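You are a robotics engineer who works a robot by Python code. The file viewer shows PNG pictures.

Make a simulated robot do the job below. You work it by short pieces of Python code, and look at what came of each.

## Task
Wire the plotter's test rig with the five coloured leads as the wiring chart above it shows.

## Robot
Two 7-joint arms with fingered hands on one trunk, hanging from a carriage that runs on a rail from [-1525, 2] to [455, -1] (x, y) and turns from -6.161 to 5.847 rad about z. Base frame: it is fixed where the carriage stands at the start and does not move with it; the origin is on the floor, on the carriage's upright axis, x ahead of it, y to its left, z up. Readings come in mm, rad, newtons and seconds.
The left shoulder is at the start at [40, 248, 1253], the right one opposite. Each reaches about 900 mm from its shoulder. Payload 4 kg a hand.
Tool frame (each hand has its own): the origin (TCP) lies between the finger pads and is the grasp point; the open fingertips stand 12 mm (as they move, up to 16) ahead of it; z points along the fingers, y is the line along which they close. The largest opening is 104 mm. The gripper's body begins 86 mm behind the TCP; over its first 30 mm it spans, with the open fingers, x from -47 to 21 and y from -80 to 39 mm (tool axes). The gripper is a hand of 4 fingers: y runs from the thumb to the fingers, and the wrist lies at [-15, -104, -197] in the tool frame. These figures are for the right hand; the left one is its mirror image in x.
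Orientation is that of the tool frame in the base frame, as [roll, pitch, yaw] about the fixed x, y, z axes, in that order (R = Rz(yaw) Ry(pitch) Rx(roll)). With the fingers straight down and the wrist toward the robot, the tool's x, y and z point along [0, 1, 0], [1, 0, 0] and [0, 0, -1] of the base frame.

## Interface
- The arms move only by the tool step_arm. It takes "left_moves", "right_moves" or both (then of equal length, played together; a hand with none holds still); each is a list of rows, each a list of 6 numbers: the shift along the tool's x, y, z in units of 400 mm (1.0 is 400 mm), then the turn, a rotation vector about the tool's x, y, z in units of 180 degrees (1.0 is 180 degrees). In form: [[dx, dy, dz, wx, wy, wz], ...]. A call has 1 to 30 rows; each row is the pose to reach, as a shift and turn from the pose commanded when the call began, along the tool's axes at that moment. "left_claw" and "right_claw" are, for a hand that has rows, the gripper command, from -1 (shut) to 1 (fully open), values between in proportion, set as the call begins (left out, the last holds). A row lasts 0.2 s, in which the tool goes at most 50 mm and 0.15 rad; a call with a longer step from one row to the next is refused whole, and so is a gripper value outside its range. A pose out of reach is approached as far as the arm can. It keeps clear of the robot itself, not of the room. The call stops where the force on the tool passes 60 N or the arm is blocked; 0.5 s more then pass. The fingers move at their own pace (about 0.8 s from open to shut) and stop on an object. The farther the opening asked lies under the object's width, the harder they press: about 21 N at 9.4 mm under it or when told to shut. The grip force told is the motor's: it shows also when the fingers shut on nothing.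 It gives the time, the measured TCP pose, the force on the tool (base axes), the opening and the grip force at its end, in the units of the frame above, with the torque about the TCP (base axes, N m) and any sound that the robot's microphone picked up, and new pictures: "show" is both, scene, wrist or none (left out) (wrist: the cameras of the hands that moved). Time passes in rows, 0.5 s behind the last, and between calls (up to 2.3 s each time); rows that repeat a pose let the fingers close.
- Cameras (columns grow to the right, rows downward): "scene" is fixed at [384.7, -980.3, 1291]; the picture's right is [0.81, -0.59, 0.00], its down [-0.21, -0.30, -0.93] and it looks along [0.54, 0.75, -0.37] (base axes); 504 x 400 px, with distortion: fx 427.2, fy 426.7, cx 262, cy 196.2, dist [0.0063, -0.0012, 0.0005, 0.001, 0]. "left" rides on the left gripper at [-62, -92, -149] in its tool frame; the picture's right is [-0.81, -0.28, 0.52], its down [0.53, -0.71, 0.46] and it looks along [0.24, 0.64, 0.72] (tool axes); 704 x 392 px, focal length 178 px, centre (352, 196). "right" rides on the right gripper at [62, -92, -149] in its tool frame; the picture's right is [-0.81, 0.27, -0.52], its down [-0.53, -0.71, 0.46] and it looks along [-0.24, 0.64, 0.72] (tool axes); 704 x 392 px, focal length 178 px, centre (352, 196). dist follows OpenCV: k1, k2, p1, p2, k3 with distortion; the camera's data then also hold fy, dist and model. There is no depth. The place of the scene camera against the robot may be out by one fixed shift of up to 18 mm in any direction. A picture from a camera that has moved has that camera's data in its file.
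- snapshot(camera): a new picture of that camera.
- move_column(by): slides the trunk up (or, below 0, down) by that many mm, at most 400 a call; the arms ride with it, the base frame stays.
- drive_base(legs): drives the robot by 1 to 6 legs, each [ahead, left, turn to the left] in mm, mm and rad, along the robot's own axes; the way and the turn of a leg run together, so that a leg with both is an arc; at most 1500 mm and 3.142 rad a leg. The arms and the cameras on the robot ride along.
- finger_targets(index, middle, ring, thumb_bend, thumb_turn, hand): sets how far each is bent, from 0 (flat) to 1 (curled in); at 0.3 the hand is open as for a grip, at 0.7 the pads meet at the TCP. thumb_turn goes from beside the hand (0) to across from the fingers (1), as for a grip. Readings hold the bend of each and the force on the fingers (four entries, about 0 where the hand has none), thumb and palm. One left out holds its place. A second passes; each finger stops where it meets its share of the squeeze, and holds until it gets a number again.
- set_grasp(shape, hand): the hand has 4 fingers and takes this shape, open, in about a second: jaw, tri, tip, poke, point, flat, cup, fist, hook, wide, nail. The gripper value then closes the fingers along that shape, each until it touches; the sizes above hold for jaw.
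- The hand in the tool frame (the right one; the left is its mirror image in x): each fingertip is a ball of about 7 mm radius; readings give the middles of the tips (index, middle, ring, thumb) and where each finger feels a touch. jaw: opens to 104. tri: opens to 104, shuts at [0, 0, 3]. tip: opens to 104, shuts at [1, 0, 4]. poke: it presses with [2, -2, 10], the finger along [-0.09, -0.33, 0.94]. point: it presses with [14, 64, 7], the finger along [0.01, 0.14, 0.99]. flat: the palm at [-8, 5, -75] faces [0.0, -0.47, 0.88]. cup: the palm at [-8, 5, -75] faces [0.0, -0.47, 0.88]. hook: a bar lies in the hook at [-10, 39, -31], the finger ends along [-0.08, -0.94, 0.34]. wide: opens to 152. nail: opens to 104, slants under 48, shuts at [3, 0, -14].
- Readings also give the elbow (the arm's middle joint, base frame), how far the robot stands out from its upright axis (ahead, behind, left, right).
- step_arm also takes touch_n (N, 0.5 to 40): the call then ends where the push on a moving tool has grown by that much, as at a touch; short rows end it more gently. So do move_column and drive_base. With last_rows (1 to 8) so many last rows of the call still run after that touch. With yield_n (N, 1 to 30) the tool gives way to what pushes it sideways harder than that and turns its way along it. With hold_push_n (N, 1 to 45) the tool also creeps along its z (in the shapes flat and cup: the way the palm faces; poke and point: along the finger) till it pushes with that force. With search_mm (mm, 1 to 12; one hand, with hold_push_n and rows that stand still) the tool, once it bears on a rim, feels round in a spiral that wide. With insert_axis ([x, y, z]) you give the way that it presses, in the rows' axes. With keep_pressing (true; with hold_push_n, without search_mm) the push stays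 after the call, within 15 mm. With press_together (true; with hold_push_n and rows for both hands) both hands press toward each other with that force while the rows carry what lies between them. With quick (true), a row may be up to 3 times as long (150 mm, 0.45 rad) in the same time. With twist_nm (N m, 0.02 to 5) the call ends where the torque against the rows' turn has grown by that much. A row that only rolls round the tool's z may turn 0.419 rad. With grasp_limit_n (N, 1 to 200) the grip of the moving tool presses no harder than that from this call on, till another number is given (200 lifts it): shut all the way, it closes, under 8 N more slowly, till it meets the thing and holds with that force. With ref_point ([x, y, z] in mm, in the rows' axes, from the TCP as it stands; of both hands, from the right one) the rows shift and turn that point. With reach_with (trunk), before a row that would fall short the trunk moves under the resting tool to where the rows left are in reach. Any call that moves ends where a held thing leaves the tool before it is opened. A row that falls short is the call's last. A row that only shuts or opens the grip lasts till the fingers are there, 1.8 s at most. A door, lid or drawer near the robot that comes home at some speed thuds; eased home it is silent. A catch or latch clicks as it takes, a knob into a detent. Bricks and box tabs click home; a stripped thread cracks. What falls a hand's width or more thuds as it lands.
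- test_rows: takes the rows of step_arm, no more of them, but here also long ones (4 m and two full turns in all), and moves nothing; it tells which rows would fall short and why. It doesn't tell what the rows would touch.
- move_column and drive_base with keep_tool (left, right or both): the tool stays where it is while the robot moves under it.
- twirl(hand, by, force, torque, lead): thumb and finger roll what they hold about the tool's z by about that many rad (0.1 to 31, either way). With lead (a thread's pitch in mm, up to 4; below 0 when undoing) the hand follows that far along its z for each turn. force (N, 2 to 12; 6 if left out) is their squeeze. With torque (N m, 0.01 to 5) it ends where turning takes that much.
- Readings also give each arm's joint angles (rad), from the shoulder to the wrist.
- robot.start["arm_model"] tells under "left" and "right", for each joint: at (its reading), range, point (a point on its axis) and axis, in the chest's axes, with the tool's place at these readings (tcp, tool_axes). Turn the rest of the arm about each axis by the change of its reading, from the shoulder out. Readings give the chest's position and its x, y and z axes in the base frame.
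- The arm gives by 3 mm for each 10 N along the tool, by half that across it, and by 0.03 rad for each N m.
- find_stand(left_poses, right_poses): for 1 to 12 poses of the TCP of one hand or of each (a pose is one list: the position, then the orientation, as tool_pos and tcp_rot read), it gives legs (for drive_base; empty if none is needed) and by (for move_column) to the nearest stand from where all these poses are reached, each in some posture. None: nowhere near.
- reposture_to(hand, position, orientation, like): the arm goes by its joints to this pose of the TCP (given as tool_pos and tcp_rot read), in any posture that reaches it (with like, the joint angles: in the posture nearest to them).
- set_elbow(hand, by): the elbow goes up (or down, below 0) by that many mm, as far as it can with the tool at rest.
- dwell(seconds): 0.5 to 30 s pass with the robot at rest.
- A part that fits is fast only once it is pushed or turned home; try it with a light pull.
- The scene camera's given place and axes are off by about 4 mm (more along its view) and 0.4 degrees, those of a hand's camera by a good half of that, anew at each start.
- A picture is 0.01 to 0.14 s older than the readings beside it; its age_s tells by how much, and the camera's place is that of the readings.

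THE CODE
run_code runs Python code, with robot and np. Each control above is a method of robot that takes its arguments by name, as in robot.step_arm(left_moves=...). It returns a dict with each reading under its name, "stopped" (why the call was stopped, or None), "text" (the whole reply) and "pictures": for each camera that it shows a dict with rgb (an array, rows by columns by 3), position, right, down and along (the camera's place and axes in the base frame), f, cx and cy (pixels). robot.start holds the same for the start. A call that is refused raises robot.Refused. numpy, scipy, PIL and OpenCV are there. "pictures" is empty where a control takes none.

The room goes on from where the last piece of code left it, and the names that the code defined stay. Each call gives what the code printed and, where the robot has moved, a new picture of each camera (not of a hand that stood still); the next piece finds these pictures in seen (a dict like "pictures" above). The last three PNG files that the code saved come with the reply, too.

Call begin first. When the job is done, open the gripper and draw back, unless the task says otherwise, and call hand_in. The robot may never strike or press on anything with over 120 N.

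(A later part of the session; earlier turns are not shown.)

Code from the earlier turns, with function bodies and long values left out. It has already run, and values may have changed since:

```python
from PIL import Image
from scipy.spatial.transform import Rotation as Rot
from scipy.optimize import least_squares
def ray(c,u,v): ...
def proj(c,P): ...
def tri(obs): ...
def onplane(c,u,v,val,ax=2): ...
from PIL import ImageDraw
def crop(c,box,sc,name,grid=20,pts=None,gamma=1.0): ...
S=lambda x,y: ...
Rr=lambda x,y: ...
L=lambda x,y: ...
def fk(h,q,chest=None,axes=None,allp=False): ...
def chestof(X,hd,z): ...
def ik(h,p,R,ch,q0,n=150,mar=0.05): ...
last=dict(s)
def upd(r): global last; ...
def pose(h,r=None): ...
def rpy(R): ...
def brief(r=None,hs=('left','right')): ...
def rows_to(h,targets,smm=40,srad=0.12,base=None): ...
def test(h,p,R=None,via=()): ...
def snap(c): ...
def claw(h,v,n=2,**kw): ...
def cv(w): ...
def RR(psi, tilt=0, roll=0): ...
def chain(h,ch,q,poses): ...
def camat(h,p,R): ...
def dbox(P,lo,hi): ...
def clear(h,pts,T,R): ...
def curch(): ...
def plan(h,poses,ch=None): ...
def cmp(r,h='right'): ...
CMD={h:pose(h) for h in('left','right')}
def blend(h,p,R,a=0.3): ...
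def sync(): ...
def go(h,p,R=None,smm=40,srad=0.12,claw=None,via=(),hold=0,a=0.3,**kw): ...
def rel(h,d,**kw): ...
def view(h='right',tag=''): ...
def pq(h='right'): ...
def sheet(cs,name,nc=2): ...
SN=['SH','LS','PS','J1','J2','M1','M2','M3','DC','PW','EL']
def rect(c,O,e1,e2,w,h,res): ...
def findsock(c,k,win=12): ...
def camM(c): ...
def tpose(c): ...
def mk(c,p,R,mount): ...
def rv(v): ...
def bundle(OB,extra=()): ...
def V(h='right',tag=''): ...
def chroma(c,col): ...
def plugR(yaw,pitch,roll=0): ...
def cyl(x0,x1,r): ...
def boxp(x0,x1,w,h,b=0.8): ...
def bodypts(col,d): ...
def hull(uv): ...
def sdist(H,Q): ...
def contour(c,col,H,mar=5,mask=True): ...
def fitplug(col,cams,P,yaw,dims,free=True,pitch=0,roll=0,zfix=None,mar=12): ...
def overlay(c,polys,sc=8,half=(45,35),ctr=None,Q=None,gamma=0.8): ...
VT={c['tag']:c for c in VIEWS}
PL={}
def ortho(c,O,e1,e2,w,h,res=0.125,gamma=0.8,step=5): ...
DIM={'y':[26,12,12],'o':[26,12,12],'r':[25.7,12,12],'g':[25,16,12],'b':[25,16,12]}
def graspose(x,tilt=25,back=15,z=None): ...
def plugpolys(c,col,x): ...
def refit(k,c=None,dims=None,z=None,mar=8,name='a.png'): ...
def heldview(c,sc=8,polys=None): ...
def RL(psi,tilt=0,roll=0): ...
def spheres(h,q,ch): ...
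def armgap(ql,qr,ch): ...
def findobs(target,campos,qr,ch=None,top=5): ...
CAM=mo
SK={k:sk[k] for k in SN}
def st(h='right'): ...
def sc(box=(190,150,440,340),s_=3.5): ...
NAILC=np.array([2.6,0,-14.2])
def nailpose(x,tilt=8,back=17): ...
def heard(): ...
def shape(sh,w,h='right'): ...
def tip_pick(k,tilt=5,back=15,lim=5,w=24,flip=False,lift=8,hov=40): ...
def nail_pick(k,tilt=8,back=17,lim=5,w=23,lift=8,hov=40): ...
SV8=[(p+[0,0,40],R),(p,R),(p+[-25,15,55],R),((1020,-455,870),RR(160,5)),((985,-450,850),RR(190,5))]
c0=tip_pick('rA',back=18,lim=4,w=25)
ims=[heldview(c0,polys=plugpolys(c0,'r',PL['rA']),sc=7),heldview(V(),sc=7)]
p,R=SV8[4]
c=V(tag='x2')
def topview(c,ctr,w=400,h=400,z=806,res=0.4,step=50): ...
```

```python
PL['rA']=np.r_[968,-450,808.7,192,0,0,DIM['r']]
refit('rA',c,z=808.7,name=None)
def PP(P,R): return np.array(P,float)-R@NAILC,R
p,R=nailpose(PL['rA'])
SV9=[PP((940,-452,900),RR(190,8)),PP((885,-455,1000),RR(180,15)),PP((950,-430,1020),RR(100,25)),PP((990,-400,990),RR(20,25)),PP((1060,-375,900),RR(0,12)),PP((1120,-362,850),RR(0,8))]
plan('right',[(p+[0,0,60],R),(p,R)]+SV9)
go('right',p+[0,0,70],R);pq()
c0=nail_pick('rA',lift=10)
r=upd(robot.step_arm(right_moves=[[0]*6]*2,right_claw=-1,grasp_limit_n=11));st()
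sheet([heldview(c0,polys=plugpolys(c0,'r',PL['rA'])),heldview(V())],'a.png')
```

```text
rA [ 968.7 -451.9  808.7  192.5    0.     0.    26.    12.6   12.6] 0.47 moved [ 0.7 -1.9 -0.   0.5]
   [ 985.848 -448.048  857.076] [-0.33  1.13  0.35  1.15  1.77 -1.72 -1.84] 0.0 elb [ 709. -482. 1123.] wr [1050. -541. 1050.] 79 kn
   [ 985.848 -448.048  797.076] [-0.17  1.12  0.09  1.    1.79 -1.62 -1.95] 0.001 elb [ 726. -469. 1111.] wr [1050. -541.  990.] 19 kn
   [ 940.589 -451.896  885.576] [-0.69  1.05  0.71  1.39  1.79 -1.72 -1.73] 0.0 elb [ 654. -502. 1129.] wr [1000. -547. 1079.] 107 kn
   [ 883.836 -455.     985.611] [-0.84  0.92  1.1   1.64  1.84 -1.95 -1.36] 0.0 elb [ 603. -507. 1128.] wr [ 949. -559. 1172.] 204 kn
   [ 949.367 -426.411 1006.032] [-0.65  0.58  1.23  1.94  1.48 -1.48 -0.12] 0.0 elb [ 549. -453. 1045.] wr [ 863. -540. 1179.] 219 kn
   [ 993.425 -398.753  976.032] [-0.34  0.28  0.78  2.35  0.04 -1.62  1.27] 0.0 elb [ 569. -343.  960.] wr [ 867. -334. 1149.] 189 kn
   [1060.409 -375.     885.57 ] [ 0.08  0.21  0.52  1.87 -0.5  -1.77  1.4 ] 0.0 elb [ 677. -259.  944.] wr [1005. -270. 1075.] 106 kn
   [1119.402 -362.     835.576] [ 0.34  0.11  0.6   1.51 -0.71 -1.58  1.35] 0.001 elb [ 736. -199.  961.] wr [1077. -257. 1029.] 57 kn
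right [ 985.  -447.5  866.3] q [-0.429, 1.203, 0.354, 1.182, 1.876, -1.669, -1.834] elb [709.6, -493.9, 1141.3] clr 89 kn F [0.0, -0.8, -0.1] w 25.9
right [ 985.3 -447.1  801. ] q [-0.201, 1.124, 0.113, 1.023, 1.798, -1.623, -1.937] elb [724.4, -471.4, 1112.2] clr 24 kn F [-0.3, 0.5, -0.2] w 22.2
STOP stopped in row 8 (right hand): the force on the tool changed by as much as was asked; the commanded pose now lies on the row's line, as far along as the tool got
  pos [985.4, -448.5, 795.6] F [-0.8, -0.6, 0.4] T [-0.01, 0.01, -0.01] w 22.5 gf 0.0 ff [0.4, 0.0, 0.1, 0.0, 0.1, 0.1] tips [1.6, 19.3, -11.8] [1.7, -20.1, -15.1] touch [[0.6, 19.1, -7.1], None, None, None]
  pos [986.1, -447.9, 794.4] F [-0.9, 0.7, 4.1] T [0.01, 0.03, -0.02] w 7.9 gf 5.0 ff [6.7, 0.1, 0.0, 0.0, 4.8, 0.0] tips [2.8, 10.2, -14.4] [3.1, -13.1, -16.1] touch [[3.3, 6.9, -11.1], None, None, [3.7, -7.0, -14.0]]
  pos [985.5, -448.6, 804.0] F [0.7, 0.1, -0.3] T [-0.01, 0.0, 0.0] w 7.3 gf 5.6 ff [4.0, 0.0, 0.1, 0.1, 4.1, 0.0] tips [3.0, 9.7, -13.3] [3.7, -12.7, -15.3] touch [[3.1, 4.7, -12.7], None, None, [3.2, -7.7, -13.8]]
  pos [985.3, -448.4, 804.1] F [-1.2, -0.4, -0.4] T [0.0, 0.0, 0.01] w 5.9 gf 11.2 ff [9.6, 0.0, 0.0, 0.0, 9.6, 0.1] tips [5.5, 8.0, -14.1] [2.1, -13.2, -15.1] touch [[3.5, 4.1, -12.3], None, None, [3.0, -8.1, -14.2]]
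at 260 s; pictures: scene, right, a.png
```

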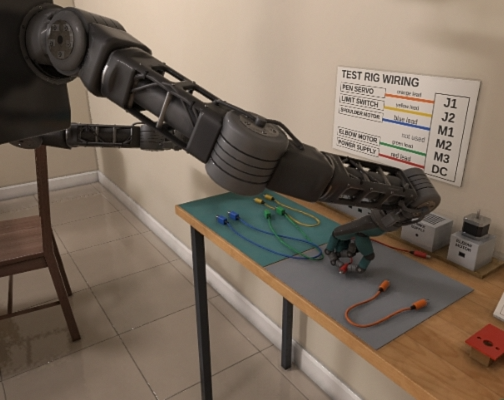

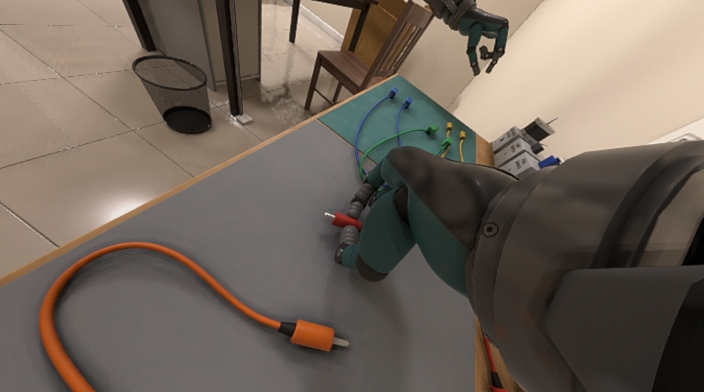

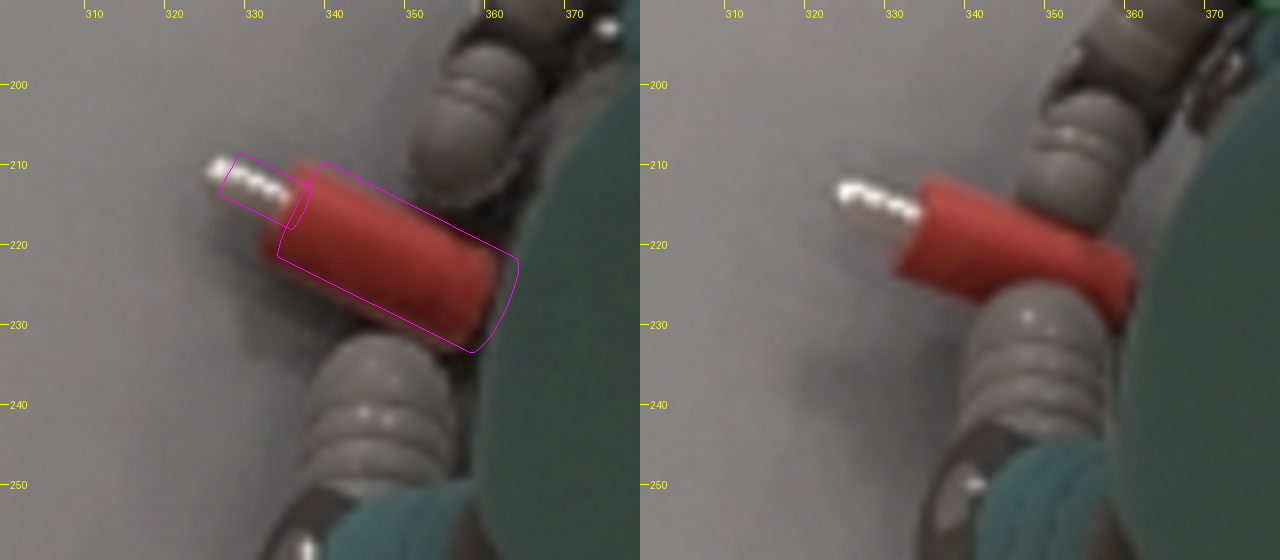

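```python
ims=[]
go('right',*SV9[1],via=SV9[:1],smm=15,srad=0.1);st();ims.append(sc((280,130,490,330),3))
go('right',*SV9[3],via=SV9[2:3],smm=15,srad=0.12);st();ims.append(sc((280,130,490,330),3));pq()
sheet(ims,'a.png')
```

```text
pos [880.6, -455.8, 985.7] F [0.5, -0.8, -0.3] T [0.01, 0.0, -0.02] w 5.8 gf 11.0 ff [9.6, 0.0, 0.1, 0.0, 9.7, 0.1] tips [5.5, 8.0, -14.1] [4.4, -13.0, -15.9] touch [[4.8, 3.8, -12.8], None, None, [4.4, -8.3, -14.4]]
  pos [993.0, -399.1, 975.6] F [0.2, 0.1, -0.1] T [0.01, 0.0, 0.0] w 5.8 gf 11.3 ff [9.6, 0.0, 0.0, 0.0, 9.6, 0.0] tips [5.5, 8.0, -14.1] [3.3, -13.0, -15.1] touch [[3.9, 3.7, -13.8], None, None, [4.1, -8.0, -13.8]]
right [ 993.  -399.1  975.6] q [-0.593, 0.517, 0.771, 2.353, 0.204, -1.573, 1.578] elb [550.2, -426.0, 1014.4] clr 188 kn F [0.2, 0.1, -0.1] w 5.8
at 270 s; pictures: scene, right, a.png
```

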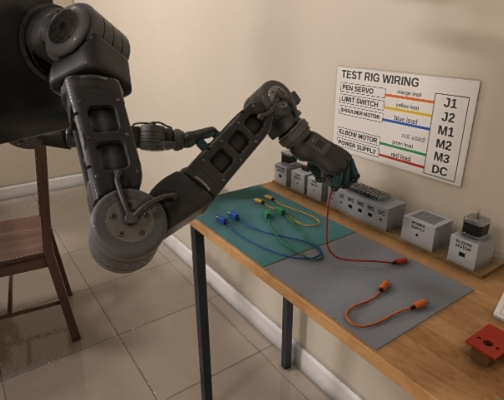

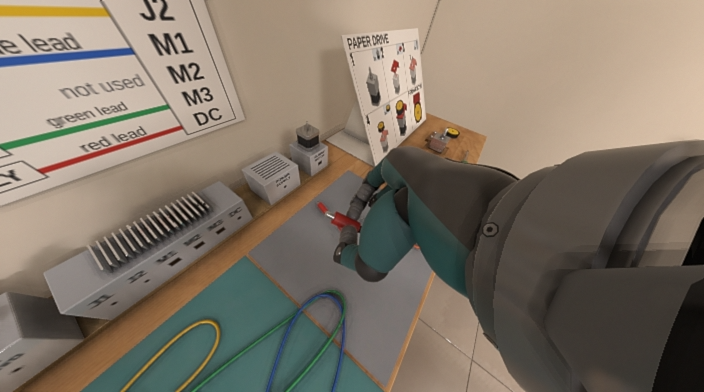

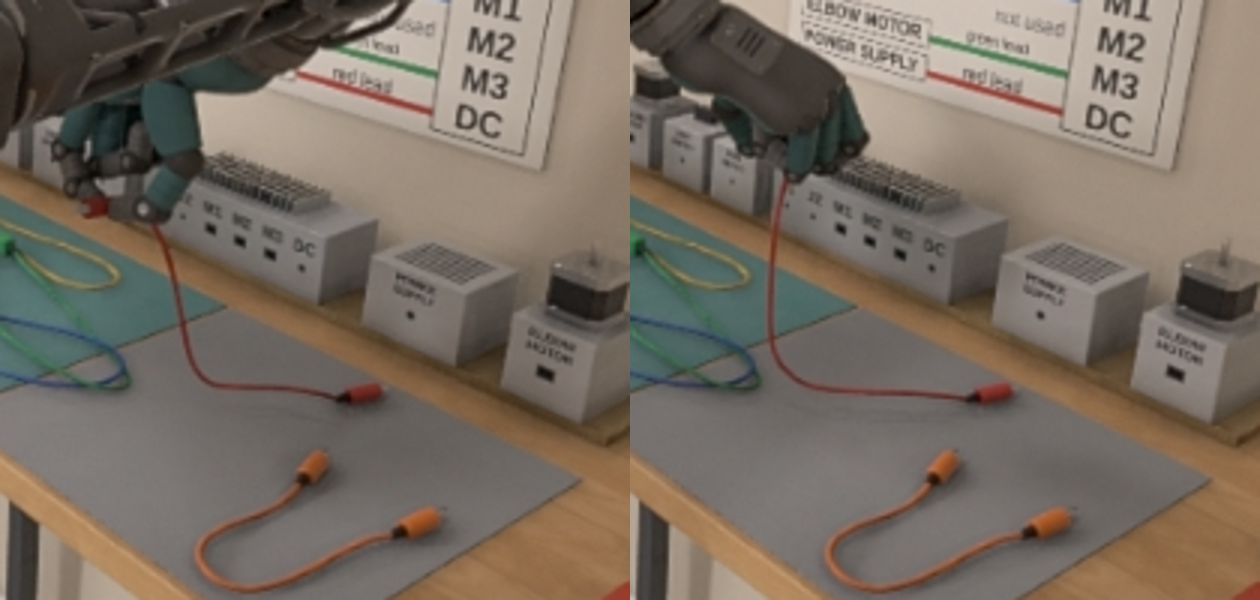

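```python
go('right',*PP((1135,-361.5,840),RR(0,8)),via=SV9[4:5],smm=15,srad=0.1,hold=1);st();pq()
qr=np.array(last['right_joint angles'])
for cp in [(880,-60,900),(860,-20,900),(900,0,880)]:
    print(cp);o=findobs((1160,-361,838),cp,qr,top=3)
```

```text
pos [1136.1, -361.0, 825.1] F [0.8, 0.5, -0.1] T [0.0, -0.02, 0.01] w 5.4 gf 10.8 ff [9.6, 0.0, 0.0, 0.0, 9.6, 0.1] tips [5.5, 8.0, -14.1] [4.3, -13.1, -15.0] touch [[5.0, 3.1, -12.9], None, None, [3.9, -7.7, -13.7]]
right [1136.1 -361.   825.1] q [0.202, 0.644, 0.054, 1.415, -0.04, -1.737, 1.84] elb [753.8, -348.6, 1007.4] clr 45 kn F [0.8, 0.5, -0.1] w 5.4
(880, -60, 900)
(120, -30, -60, array([1058.,  -14.,  933.]), 633, 80, 70, 176, array([ 0.53, -0.17, -1.25,  1.14, -1.51, -0.67,  1.67]))
(120, -15, -45, array([1065.,  -52.,  876.]), 494, 110, 70, 153, array([ 0.66, -0.2 , -1.32,  1.05, -0.96, -0.42,  1.43]))
(135, -30, -60, array([1063.,  -61.,  933.]), 537, 153, 70, 135, array([ 0.61, -0.19, -1.27,  1.06, -1.75, -0.45,  2.01]))
(860, -20, 900)
(120, -30, -60, array([1038.,   26.,  933.]), 641, 67, 70, 219, array([ 0.49, -0.04, -1.21,  1.32, -1.48, -0.63,  1.62]))
(120, -15, -45, array([1045.,  -12.,  876.]), 499, 102, 70, 194, array([ 0.65, -0.04, -1.33,  1.23, -0.87, -0.44,  1.35]))
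(135, -30, -60, array([1043.,  -21.,  933.]), 541, 145, 70, 176, array([ 0.54, -0.06, -1.21,  1.24, -1.75, -0.39,  1.95]))
(900, 0, 880)
(120, -15, -45, array([1085.,    8.,  856.]), 520, 71, 50, 211, array([ 0.62, -0.15, -1.16,  0.99, -1.18, -0.26,  1.54]))
(135, -30, -60, array([1083.,   -1.,  913.]), 558, 114, 50, 195, array([ 0.7 , -0.11, -1.33,  1.  , -1.84, -0.49,  2.26]))
(135, -30, -45, array([1086.,   -4.,  878.]), 492, 78, 50, 189, array([ 0.64, -0.15, -1.19,  1.01, -1.35, -0.23,  1.55]))
at 274 s; pictures: scene, right
```

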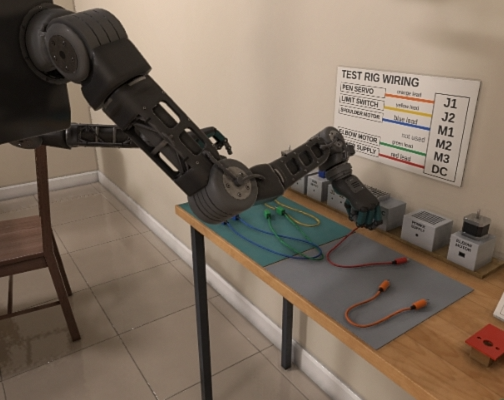

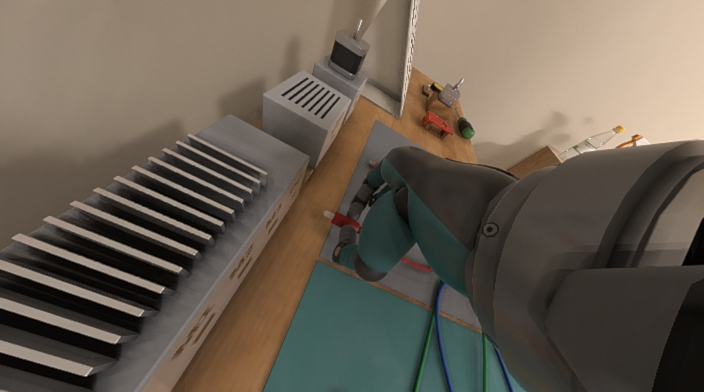

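```python
LOBS=(np.array([1055,-30,885.]),RL(112,-15,-45))
STN=PP((1055,-285,875),RR(50,8))
plan('left',[LOBS]);plan('right',[STN])
ql=chain('left',curch(),np.array(last['left_joint angles']),[LOBS])[0][0];qr=chain('right',curch(),np.array(last['right_joint angles']),[STN])[0][0]
print(armgap(ql,qr,curch()),proj(camat('left',*LOBS),STN[0]+[15,18,14]),camat('left',*LOBS)['position'])
go('right',*STN,smm=15,srad=0.1,hold=1);st();pq()
go('left',*LOBS,hold=1);pq('left')
cl=V('left','st');cr=V('right','st')
Pn=CMD['right'][0]+CMD['right'][1]@[22,-2,-14]
sheet([overlay(cl,[],ctr=proj(cl,Pn),sc=10,half=(40,30)),overlay(cr,[],ctr=proj(cr,Pn),sc=10,half=(40,30))],'a.png')
```

```text
[1055.  -30.  885.] [ 0.64 -0.16 -1.34  1.16 -0.89 -0.62  1.36] 0.0 elb [ 589.  252. 1003.] wr [845.  15. 949.] 79 cam
   [1054.615 -285.458  860.576] [-0.34  0.74  0.23  2.04  0.19 -1.43  1.35] 0.0 elb [ 646. -432. 1021.] wr [ 947. -251. 1054.] 82 kn
127.48999114172244 [523.744  76.857] [873.219 -63.563 908.667]
  pos [1053.0, -285.4, 859.8] F [0.8, 0.0, -0.1] T [-0.04, 0.0, -0.02] w 5.4 gf 11.1 ff [9.8, 0.0, 0.1, 0.1, 9.8, 0.1] tips [5.5, 8.0, -14.1] [2.5, -13.2, -14.9] touch [[4.2, 4.1, -13.3], None, None, [3.1, -7.1, -15.1]]
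right [1053.  -285.4  859.8] q [-0.361, 0.806, 0.211, 2.039, 0.225, -1.421, 1.405] elb [650.5, -444.3, 1033.2] clr 82 kn F [0.8, 0.0, -0.1] w 5.4
left [1055.4  -32.   883.8] q [0.74, -0.152, -1.477, 1.138, -0.827, -0.689, 1.473] elb [605.3, 263.4, 1019.6] clr 77 cam F [1.0, 0.2, 0.2] w 8.6
at 278 s; pictures: scene, right, left, a.png
```

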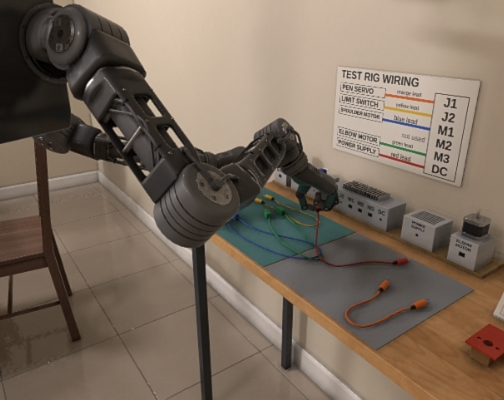

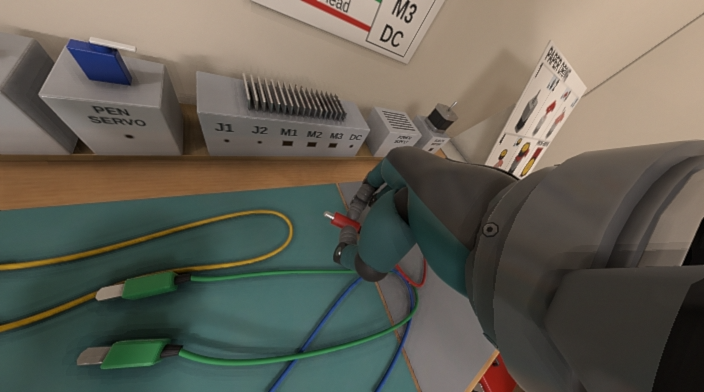

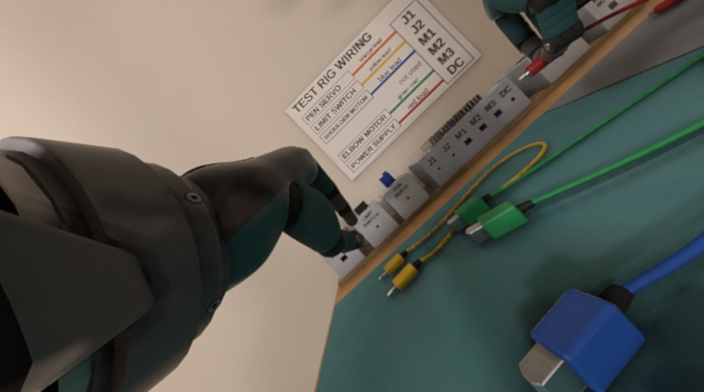

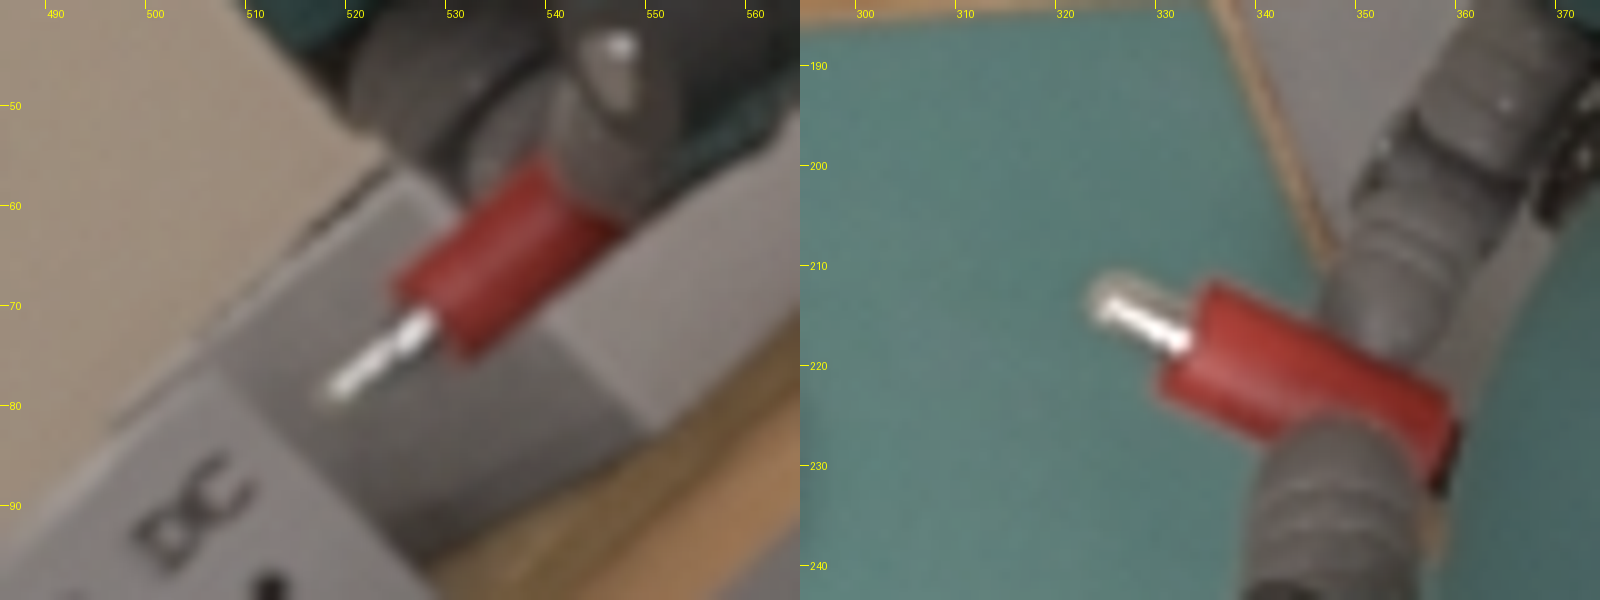

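```python
USED=set()
def loc(c,verbose=True,skip=()):
    p0,R0=tpose(c);h=c['h'];cc=mk(c,p0,R0,CAM[h]);ob=[]
    for k in SN:
        if k in USED or k in skip: continue
        f=findsock(cc,k)
        a0={'S':118,'M':118,'E':118,'D':33,'P':33 if k=='PW' else 17}.get(k[0],17)
        if f and np.linalg.norm(f[1]-SK[k])<4 and 0.6<f[3]/a0<1.7: ob.append((k,f[0]))
    def f(x):
        c2=mk(c,p0+x[:3],rv(x[3:]/1000)@R0,CAM[h])
        return np.concatenate([(proj(c2,SK[k])-uv)/0.12 for k,uv in ob]+[x[:3]/0.7,x[3:]/1.5])
    so=least_squares(f,np.zeros(6),loss='soft_l1');x=so.x
    if verbose: print('loc',h,[k for k,_ in ob],x.round(2),'res',np.abs(so.fun[:-6]).max().round(1)*.12 if ob else None)
    return mk(c,p0+x[:3],rv(x[3:]/1000)@R0,CAM[h])
def fitheld(col,cams,x0,prior=None,mars=(4,2,1.2,1.0),front=None):
    x=np.array(x0,float);dims=x[6:].copy()
    W=lambda x:bodypts(col,dims)@plugR(*x[3:6]).T+x[:3]
    x=x[:6];xi=x.copy()
    for m in mars:
        Qs=[]
        for c in cams:
            H=hull(proj(c,W(x)));Q=contour(c,col,H,m)
            if len(Q):
                # drop points at the fingertips and behind the rear
                p,R=cams[0]['tp'];keep=np.ones(len(Q),bool)
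                for t in (cams[0]['tips'][0],cams[0]['tips'][3]):
                    T=p+R@t;near=np.linalg.norm(T-c['position'])<np.linalg.norm(x[:3]-plugR(*x[3:6])[:,0]*16-c['position'])
                    ball=Rot.random(60,random_state=0).apply([0,0,9. if near else 0.1])+T
                    keep&=sdist(hull(proj(c,ball)),Q)>0.3
                Hf=hull(proj(c,bodypts(col,[front or 21,dims[1]+3,dims[2]+3])@plugR(*x[3:6]).T+x[:3]+plugR(*x[3:6])[:,0]*2))
                keep&=sdist(Hf,Q)<0
                Q=Q[keep]
            Qs.append(Q)
        def f(x):
            w=W(x);r=[sdist(hull(proj(c,w)),Q)/0.35 for c,Q in zip(cams,Qs) if len(Q)]
            r+=[(x[:3]-xi[:3])/5,(x[3:5]-xi[3:5])/10,[(x[5]-xi[5])/(4 if col in'gb' else .1)]]
            if prior: r+=[prior(x)]
            return np.concatenate(r)
        so=least_squares(f,x,loss='cauchy');x=so.x
    return np.r_[x,dims],Qs
def intool(x,tp):
    p,R=tp;return R.T@(x[:3]-p),R.T@plugR(*x[3:6])
def toworld(H,tp,dims):
    p,R=tp;e=Rot.from_matrix(R@H[1]).as_euler('ZYX',degrees=True);return np.r_[p+R@H[0],e[0],-e[1],e[2],dims]
def showfit(col,cams,x,Qs,name='a.png'):
    sheet([overlay(c,plugpolys(c,col,x),ctr=proj(c,x[:3]),sc=10,half=(35,28),Q=Q) for c,Q in zip(cams,Qs)],name)
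cl=loc(cl);cr=loc(cr)
Pf,e=tri([(cl,528.3,71.3),(cr,332.8,217.2)]);print(Pf,e)
x,Qs=fitheld('r',[cr,cl],np.r_[Pf,56,0,0,DIM['r']]);print(x)
HELD=intool(x,cr['tp']);print(HELD)
showfit('r',[cr,cl],x,Qs)
```

```text
loc left ['LS', 'PS', 'J1', 'J2', 'M1', 'M2', 'M3', 'DC'] [ 0.08  0.8  -1.04  1.14  0.37 -0.19] res 0.072
loc right ['PS', 'J1', 'J2', 'M1', 'M2', 'M3', 'DC'] [ 0.31 -0.27 -0.16  0.39  0.07 -2.6 ] res 0.06
[1063.725 -267.922  874.087] [array([-0.1,  0.1]), array([0.1, 0.1])]
[1065.029 -270.105  872.346   42.369   -3.816    0.001   26.      12.6     12.6  ]
(array([21.54 , -1.91 , -9.568]), array([[ 0.971,  0.125,  0.203],
       [ 0.126, -0.992,  0.009],
       [ 0.202,  0.016, -0.979]]))
at 278 s; pictures: a.png
```

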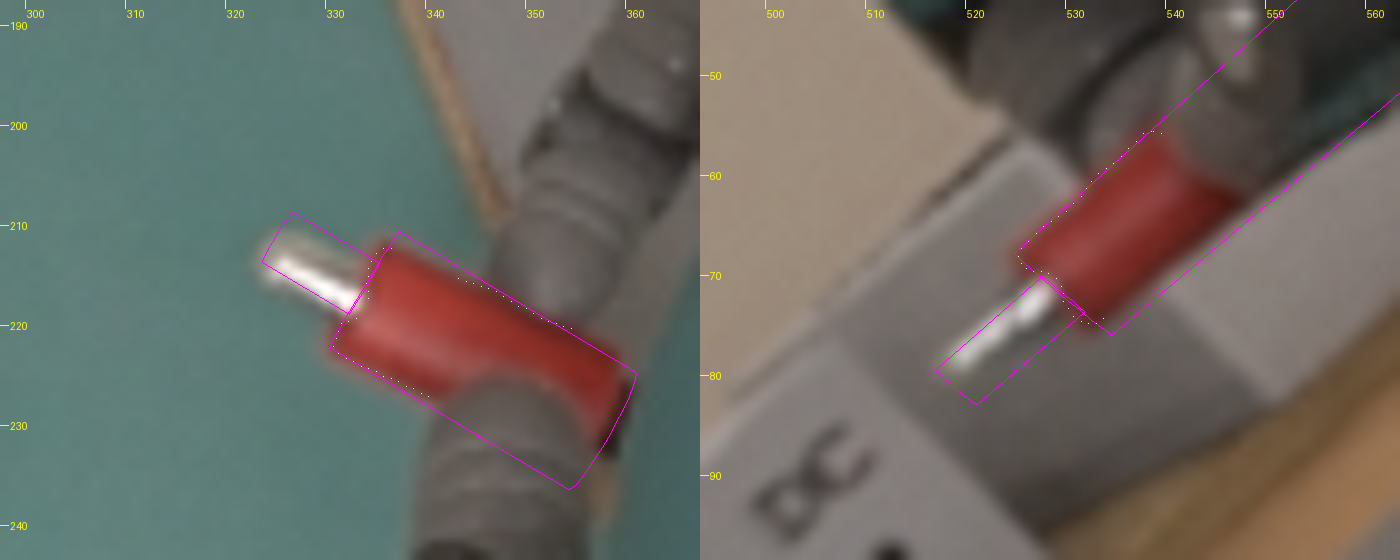

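```python
DIM['r']=[26,11.8,11.8]
x,Qs=fitheld('r',[cr,cl],np.r_[Pf,48,0,0,DIM['r']],mars=(3,3,2,1.5,1.2));print(x)
HELD=intool(x,cr['tp']);print(HELD)
showfit('r',[cr,cl],x,Qs)
```

```text
[1063.909 -269.128  873.744   48.746   -0.076    0.002   26.      11.8     11.8  ]
(array([ 21.751,  -3.395, -10.951]), array([[ 0.99 ,  0.015,  0.139],
       [ 0.015, -1.   ,  0.001],
       [ 0.139,  0.001, -0.99 ]]))
at 278 s; pictures: a.png
```

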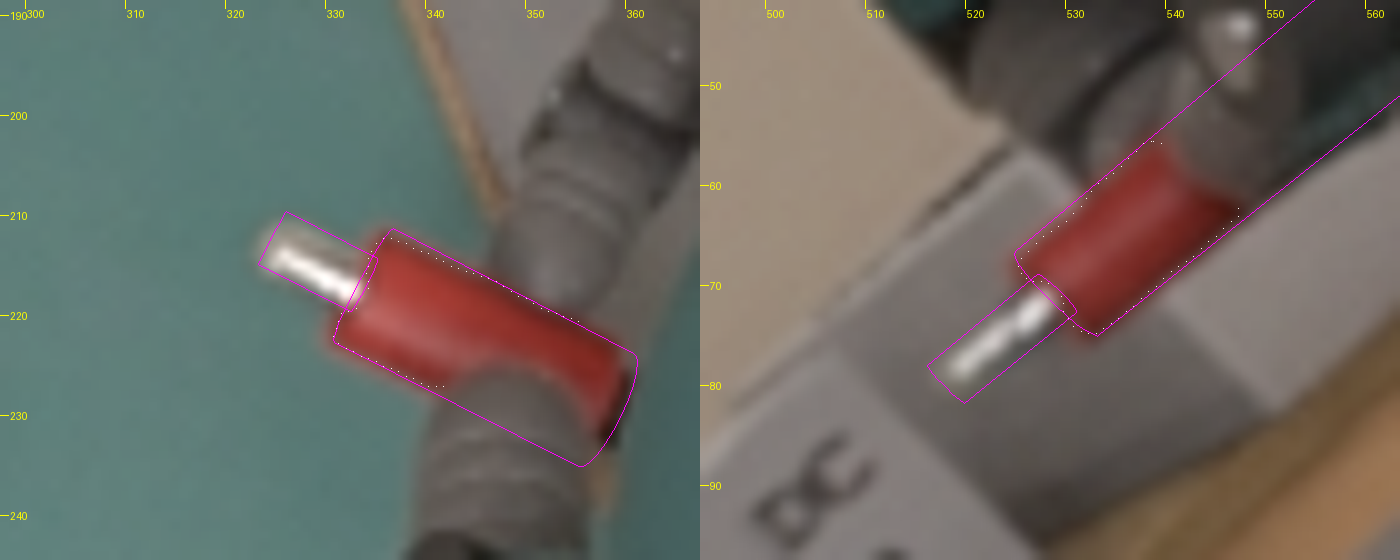

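```python
def axisR(a,up):
    a=np.array(a,float);a/=np.linalg.norm(a);y=np.cross(up,a);y/=np.linalg.norm(y);return np.array([a,y,np.cross(a,y)]).T
HELD=(np.array([21.7,-3.5,-11.0]),axisR([0.99,-0.015,0.139],[0.139,0,-0.99]))
def inspose(k,gap,nose,roll=0,H=None,off=(0,0)):
    H=H or HELD
    R=plugR(0.05,0,roll)@H[1].T
    P=SK[k]+[-nose-gap,off[0],off[1]]
    return P-R@H[0],R
def vsync(c=None,**kw):
    c=loc(c or V(),**kw);d=c['tp'][0]-CMD['right'][0]
    print('  vis-cmd',d.round(2),(Rot.from_matrix(c['tp'][1]@CMD['right'][1].T).as_rotvec()*1000).round(1));CMD['right']=c['tp'];return c
p,R=inspose('DC',60,9.5)
go('right',p+[-10,0,3],R,smm=15,srad=0.1);go('right',p,R,smm=5,hold=2);st();pq()
c=vsync()
go('right',*inspose('DC',40,9.5),smm=5,hold=2,a=0);c=vsync()
x=toworld(HELD,c['tp'],DIM['r']);print(x[:6],SK['DC'])
sheet([overlay(c,plugpolys(c,'r',x),ctr=proj(c,x[:3]),sc=10,half=(35,28)),crop(c,(200,150,340,290),4,None,pts=proj(c,[SK[k] for k in SN[3:10]]))],'a.png')
```

```text
pos [1107.7, -365.2, 821.1] F [-0.6, 0.7, -0.9] T [-0.01, 0.0, -0.01] w 5.4 gf 11.3 ff [9.8, 0.0, 0.1, 0.0, 9.5, 0.0] tips [5.5, 8.0, -14.1] [2.5, -13.2, -14.9] touch [[4.0, 3.8, -11.7], None, None, [2.8, -7.6, -14.2]]
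right [1107.7 -365.2  821.1] q [0.098, 0.644, 0.098, 1.522, -0.03, -1.77, 1.866] elb [729.5, -364.1, 999.2] clr 44 kn F [-0.6, 0.7, -0.9] w 5.4
loc right ['M1', 'M2', 'M3', 'DC'] [ 0.29  0.33 -0.42  0.13  0.17 -0.31] res 0.108
  vis-cmd [-0.54 -0.02 -0.9 ] [ 1.8  0.6 -3.5]
loc right ['M1', 'M2', 'M3'] [ 0.01 -0.18  0.15 -0.23 -0.05 -0.24] res 0.27599999999999997
  vis-cmd [-1.07 -0.62 -0.08] [ 0.6 -2.2  1.1]
[1146.075 -362.154  836.058    0.112    0.125    0.037] [1196.682 -361.548  836.096]
at 284 s; pictures: scene, right, a.png
```

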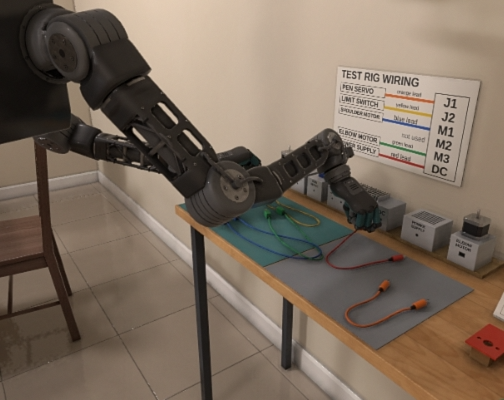

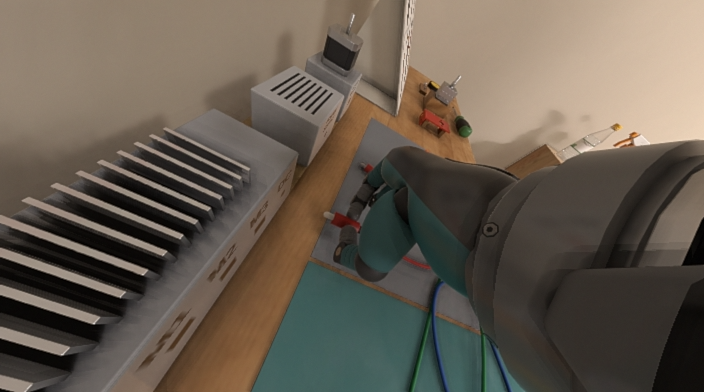

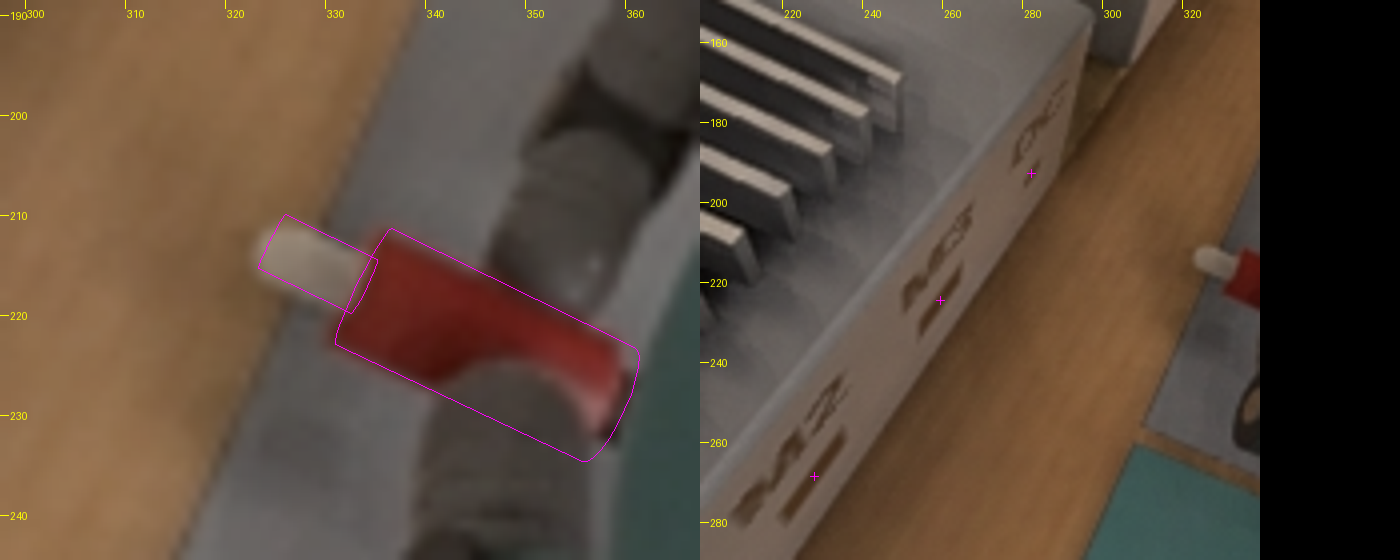

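```python
HELD=(np.array([22.0,-3.8,-11.0]),axisR([0.99,-0.025,0.139],[0.139,0,-0.99]))
def depth(k,nose,H=None):
    H=H or HELD;p,R=pose('right');a=R@H[1][:,0];t=p+R@H[0]+a*nose
    print('  tip rel socket',(t-SK[k]).round(1))
go('right',*inspose('DC',3,10),smm=6,hold=1,a=0);st();depth('DC',10);ca=V()
r=go('right',*inspose('DC',-11,10),smm=1,touch_n=3,a=0);st();depth('DC',10);cb=V()
sheet([heldview(ca),heldview(cb)],'a.png')
```

```text
pos [1164.4, -364.4, 823.6] F [-0.3, 0.2, 0.6] T [0.01, -0.03, 0.0] w 5.4 gf 11.4 ff [9.8, 0.0, 0.1, 0.0, 9.6, 0.0] tips [5.5, 8.0, -14.1] [2.5, -13.2, -14.9] touch [[5.0, 4.2, -11.3], None, None, [3.3, -7.8, -14.0]]
  tip rel socket [-2.   0.6  1.6]
STOP stopped in row 8 (right hand): the force on the tool changed by as much as was asked; the commanded pose now lies on the row's line, as far along as the tool got
  pos [1169.4, -364.2, 821.6] F [-0.2, -1.1, 0.0] T [0.01, -0.01, 0.01] w 5.4 gf 11.2 ff [10.4, 0.0, 0.1, 0.1, 9.6, 0.0] tips [5.5, 8.0, -14.1] [2.5, -13.2, -14.9] touch [[3.0, 4.6, -12.4], None, None, [2.5, -7.4, -14.1]]
  tip rel socket [ 3.   0.8 -0.4]
at 288 s; pictures: scene, right, a.png
```

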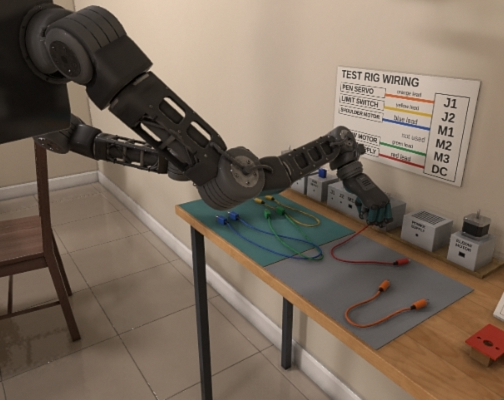

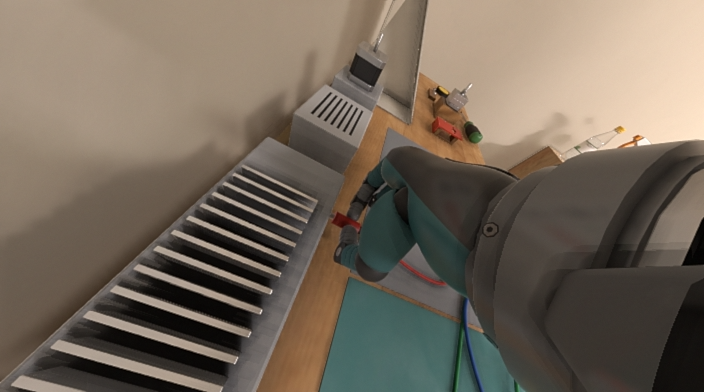

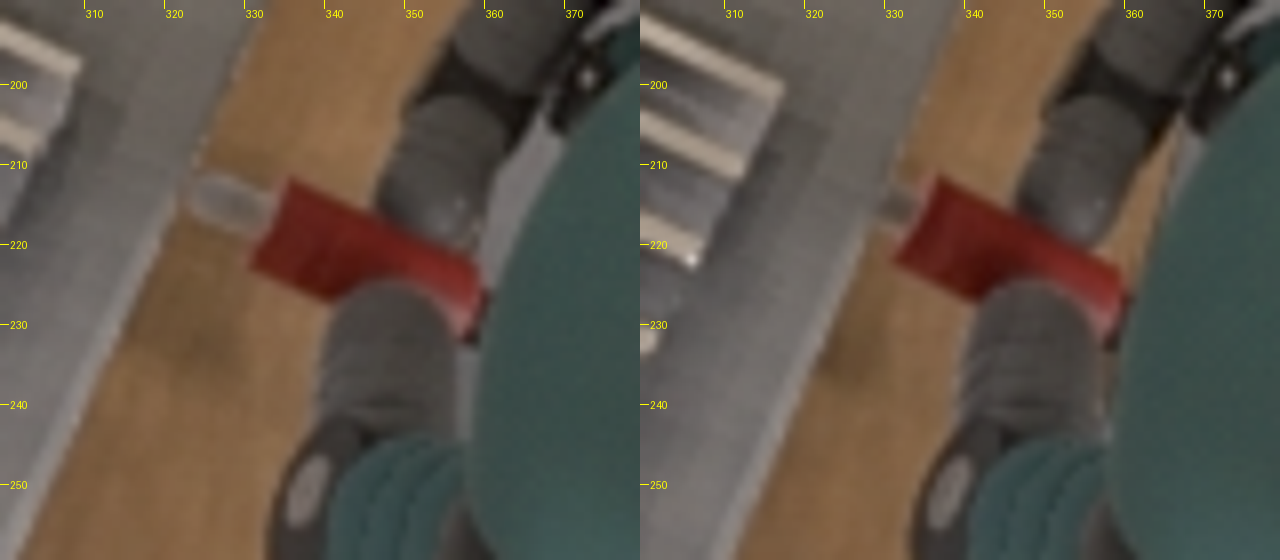

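```python
r=rel('right',(9,0,0),smm=1,touch_n=12,grasp_limit_n=16,claw=-1);st();depth('DC',10);heard();cb=V()
heldview(cb).save('a.png')
```

```text
SHORT by 6.263385665915973
  pos [1172.3, -365.3, 820.7] F [-11.9, -1.2, 0.8] T [0.01, -0.17, -0.04] w 5.8 gf 15.9 ff [15.4, 0.1, 0.0, 0.1, 14.8, 0.1] tips [6.8, 8.0, -13.9] [2.5, -12.3, -16.3] touch [[4.9, 4.1, -12.5], None, None, [3.2, -7.2, -13.9]]
  tip rel socket [ 6.  -0.4 -1.5]
at 290 s; pictures: scene, right, a.png
```

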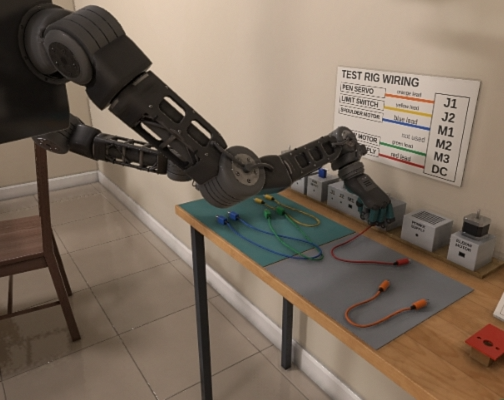

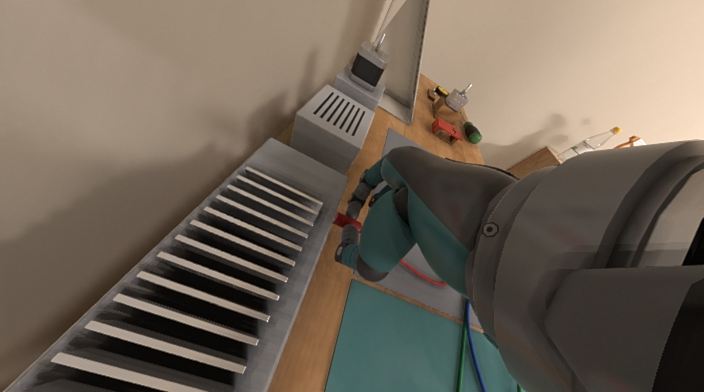

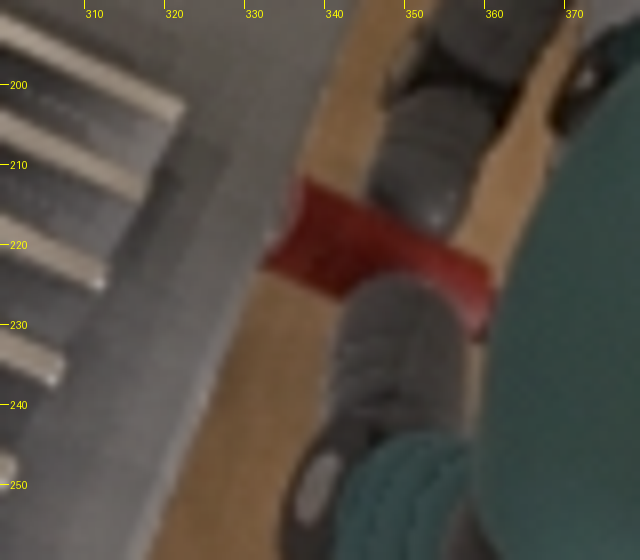

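```python
def leftlook(k,half=(30,22),sc_=9):
    cl=V('left','look');return overlay(cl,[],ctr=proj(cl,SK[k]+[-12,0,0]),sc=sc_,half=half)
ims=[leftlook('DC')]
for i in range(2):
    r=rel('right',(2,0,0),smm=1,hold=1,grasp_limit_n=21,claw=-1);st();depth('DC',10);heard()
ims.append(leftlook('DC'));ims.append(heldview(V()))
sheet(ims,'a.png',3)
```

```text
pos [1174.6, -364.5, 821.8] F [-12.9, -0.2, 2.4] T [-0.02, -0.22, -0.01] w 5.2 gf 20.6 ff [18.0, 0.0, 0.0, 0.0, 19.3, 0.0] tips [4.4, 7.7, -12.4] [2.2, -11.9, -16.2] touch [[3.0, 3.7, -12.6], None, None, [3.7, -7.2, -14.0]]
  tip rel socket [ 8.3  0.4 -0.4]
  pos [1175.0, -364.7, 821.3] F [-16.3, 1.6, 2.8] T [-0.03, -0.25, 0.02] w 5.3 gf 20.6 ff [18.6, 0.0, 0.0, 0.1, 20.3, 0.1] tips [4.4, 7.7, -12.4] [2.2, -11.9, -16.2] touch [[3.0, 3.8, -11.8], None, None, [2.3, -7.1, -13.8]]
  tip rel socket [ 8.7  0.2 -0.9]
at 292 s; pictures: scene, a.png
```

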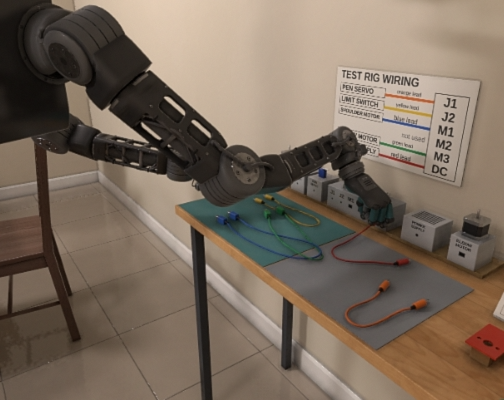

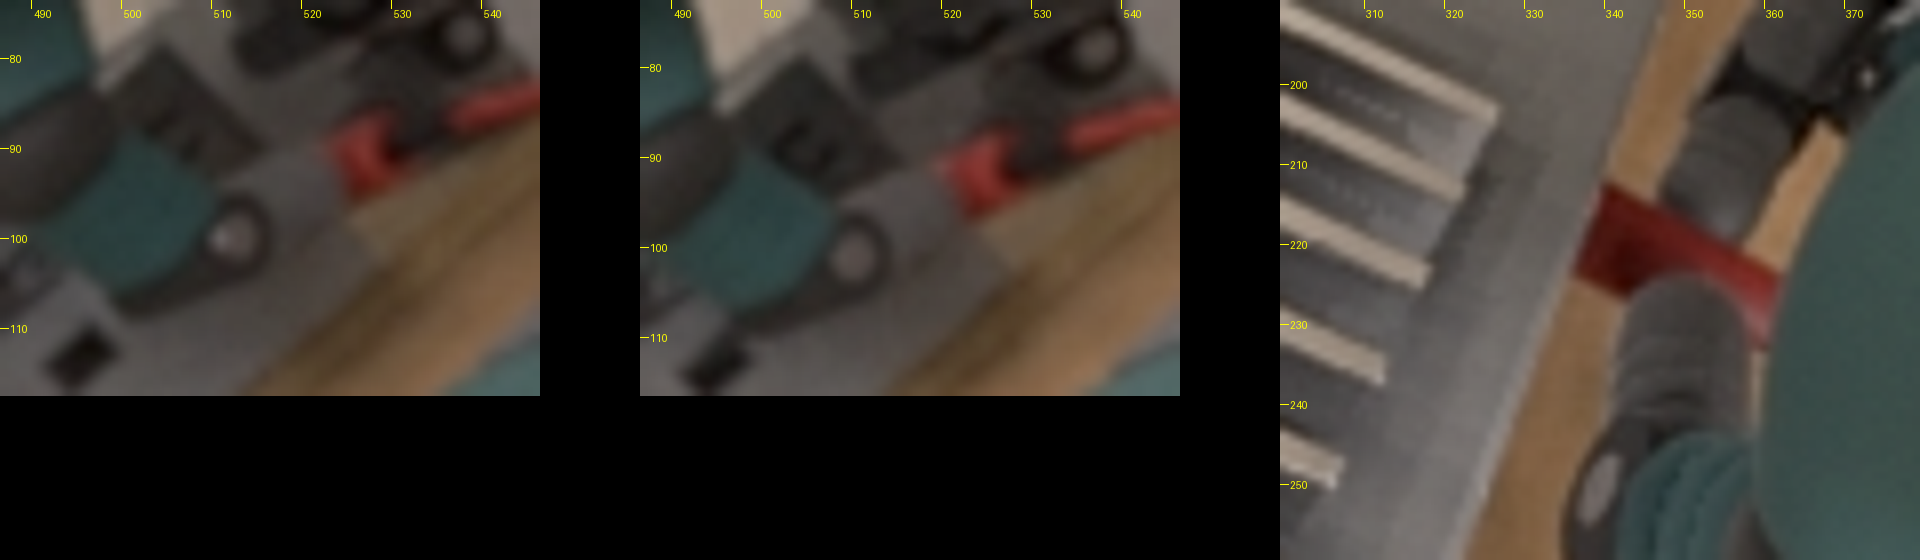

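```python
ims=[]
for i in range(3):
    r=rel('right',(1.5,0,0),smm=1,hold=1);st();depth('DC',10);heard();ims.append(heldview(V(),sc=7))
    if r['right_force'][0]<-23: break
sheet(ims,'a.png',3)
```

```text
pos [1179.0, -364.3, 820.3] F [-15.5, 1.6, 3.5] T [0.03, -0.24, -0.04] w 5.3 gf 21.3 ff [18.8, 0.0, 0.0, 0.1, 21.9, 0.0] tips [3.6, 9.2, -12.8] [0.2, -12.2, -16.3] touch [[2.6, 3.7, -13.0], None, None, [-0.2, -6.4, -14.1]]
  tip rel socket [12.7  0.6 -1.8]
  pos [1178.3, -364.1, 820.3] F [-17.2, 1.0, 3.0] T [0.04, -0.32, -0.04] w 5.3 gf 20.9 ff [18.6, 0.0, 0.0, 0.0, 22.8, 0.0] tips [4.1, 8.9, -13.6] [-1.4, -10.4, -15.6] touch [[3.2, 4.2, -13.2], None, None, [-0.9, -7.1, -13.4]]
  tip rel socket [12.   0.8 -1.9]
  pos [1178.9, -365.7, 819.9] F [-20.1, 0.6, 5.1] T [0.04, -0.29, -0.06] w 5.6 gf 20.9 ff [18.7, 0.1, 0.0, 0.0, 22.7, 0.0] tips [4.1, 8.9, -13.6] [-1.2, -11.2, -16.8] touch [[3.3, 4.2, -13.0], None, None, [-1.7, -5.6, -14.2]]
  tip rel socket [12.6 -0.9 -2.3]
at 294 s; pictures: scene, right, a.png
```

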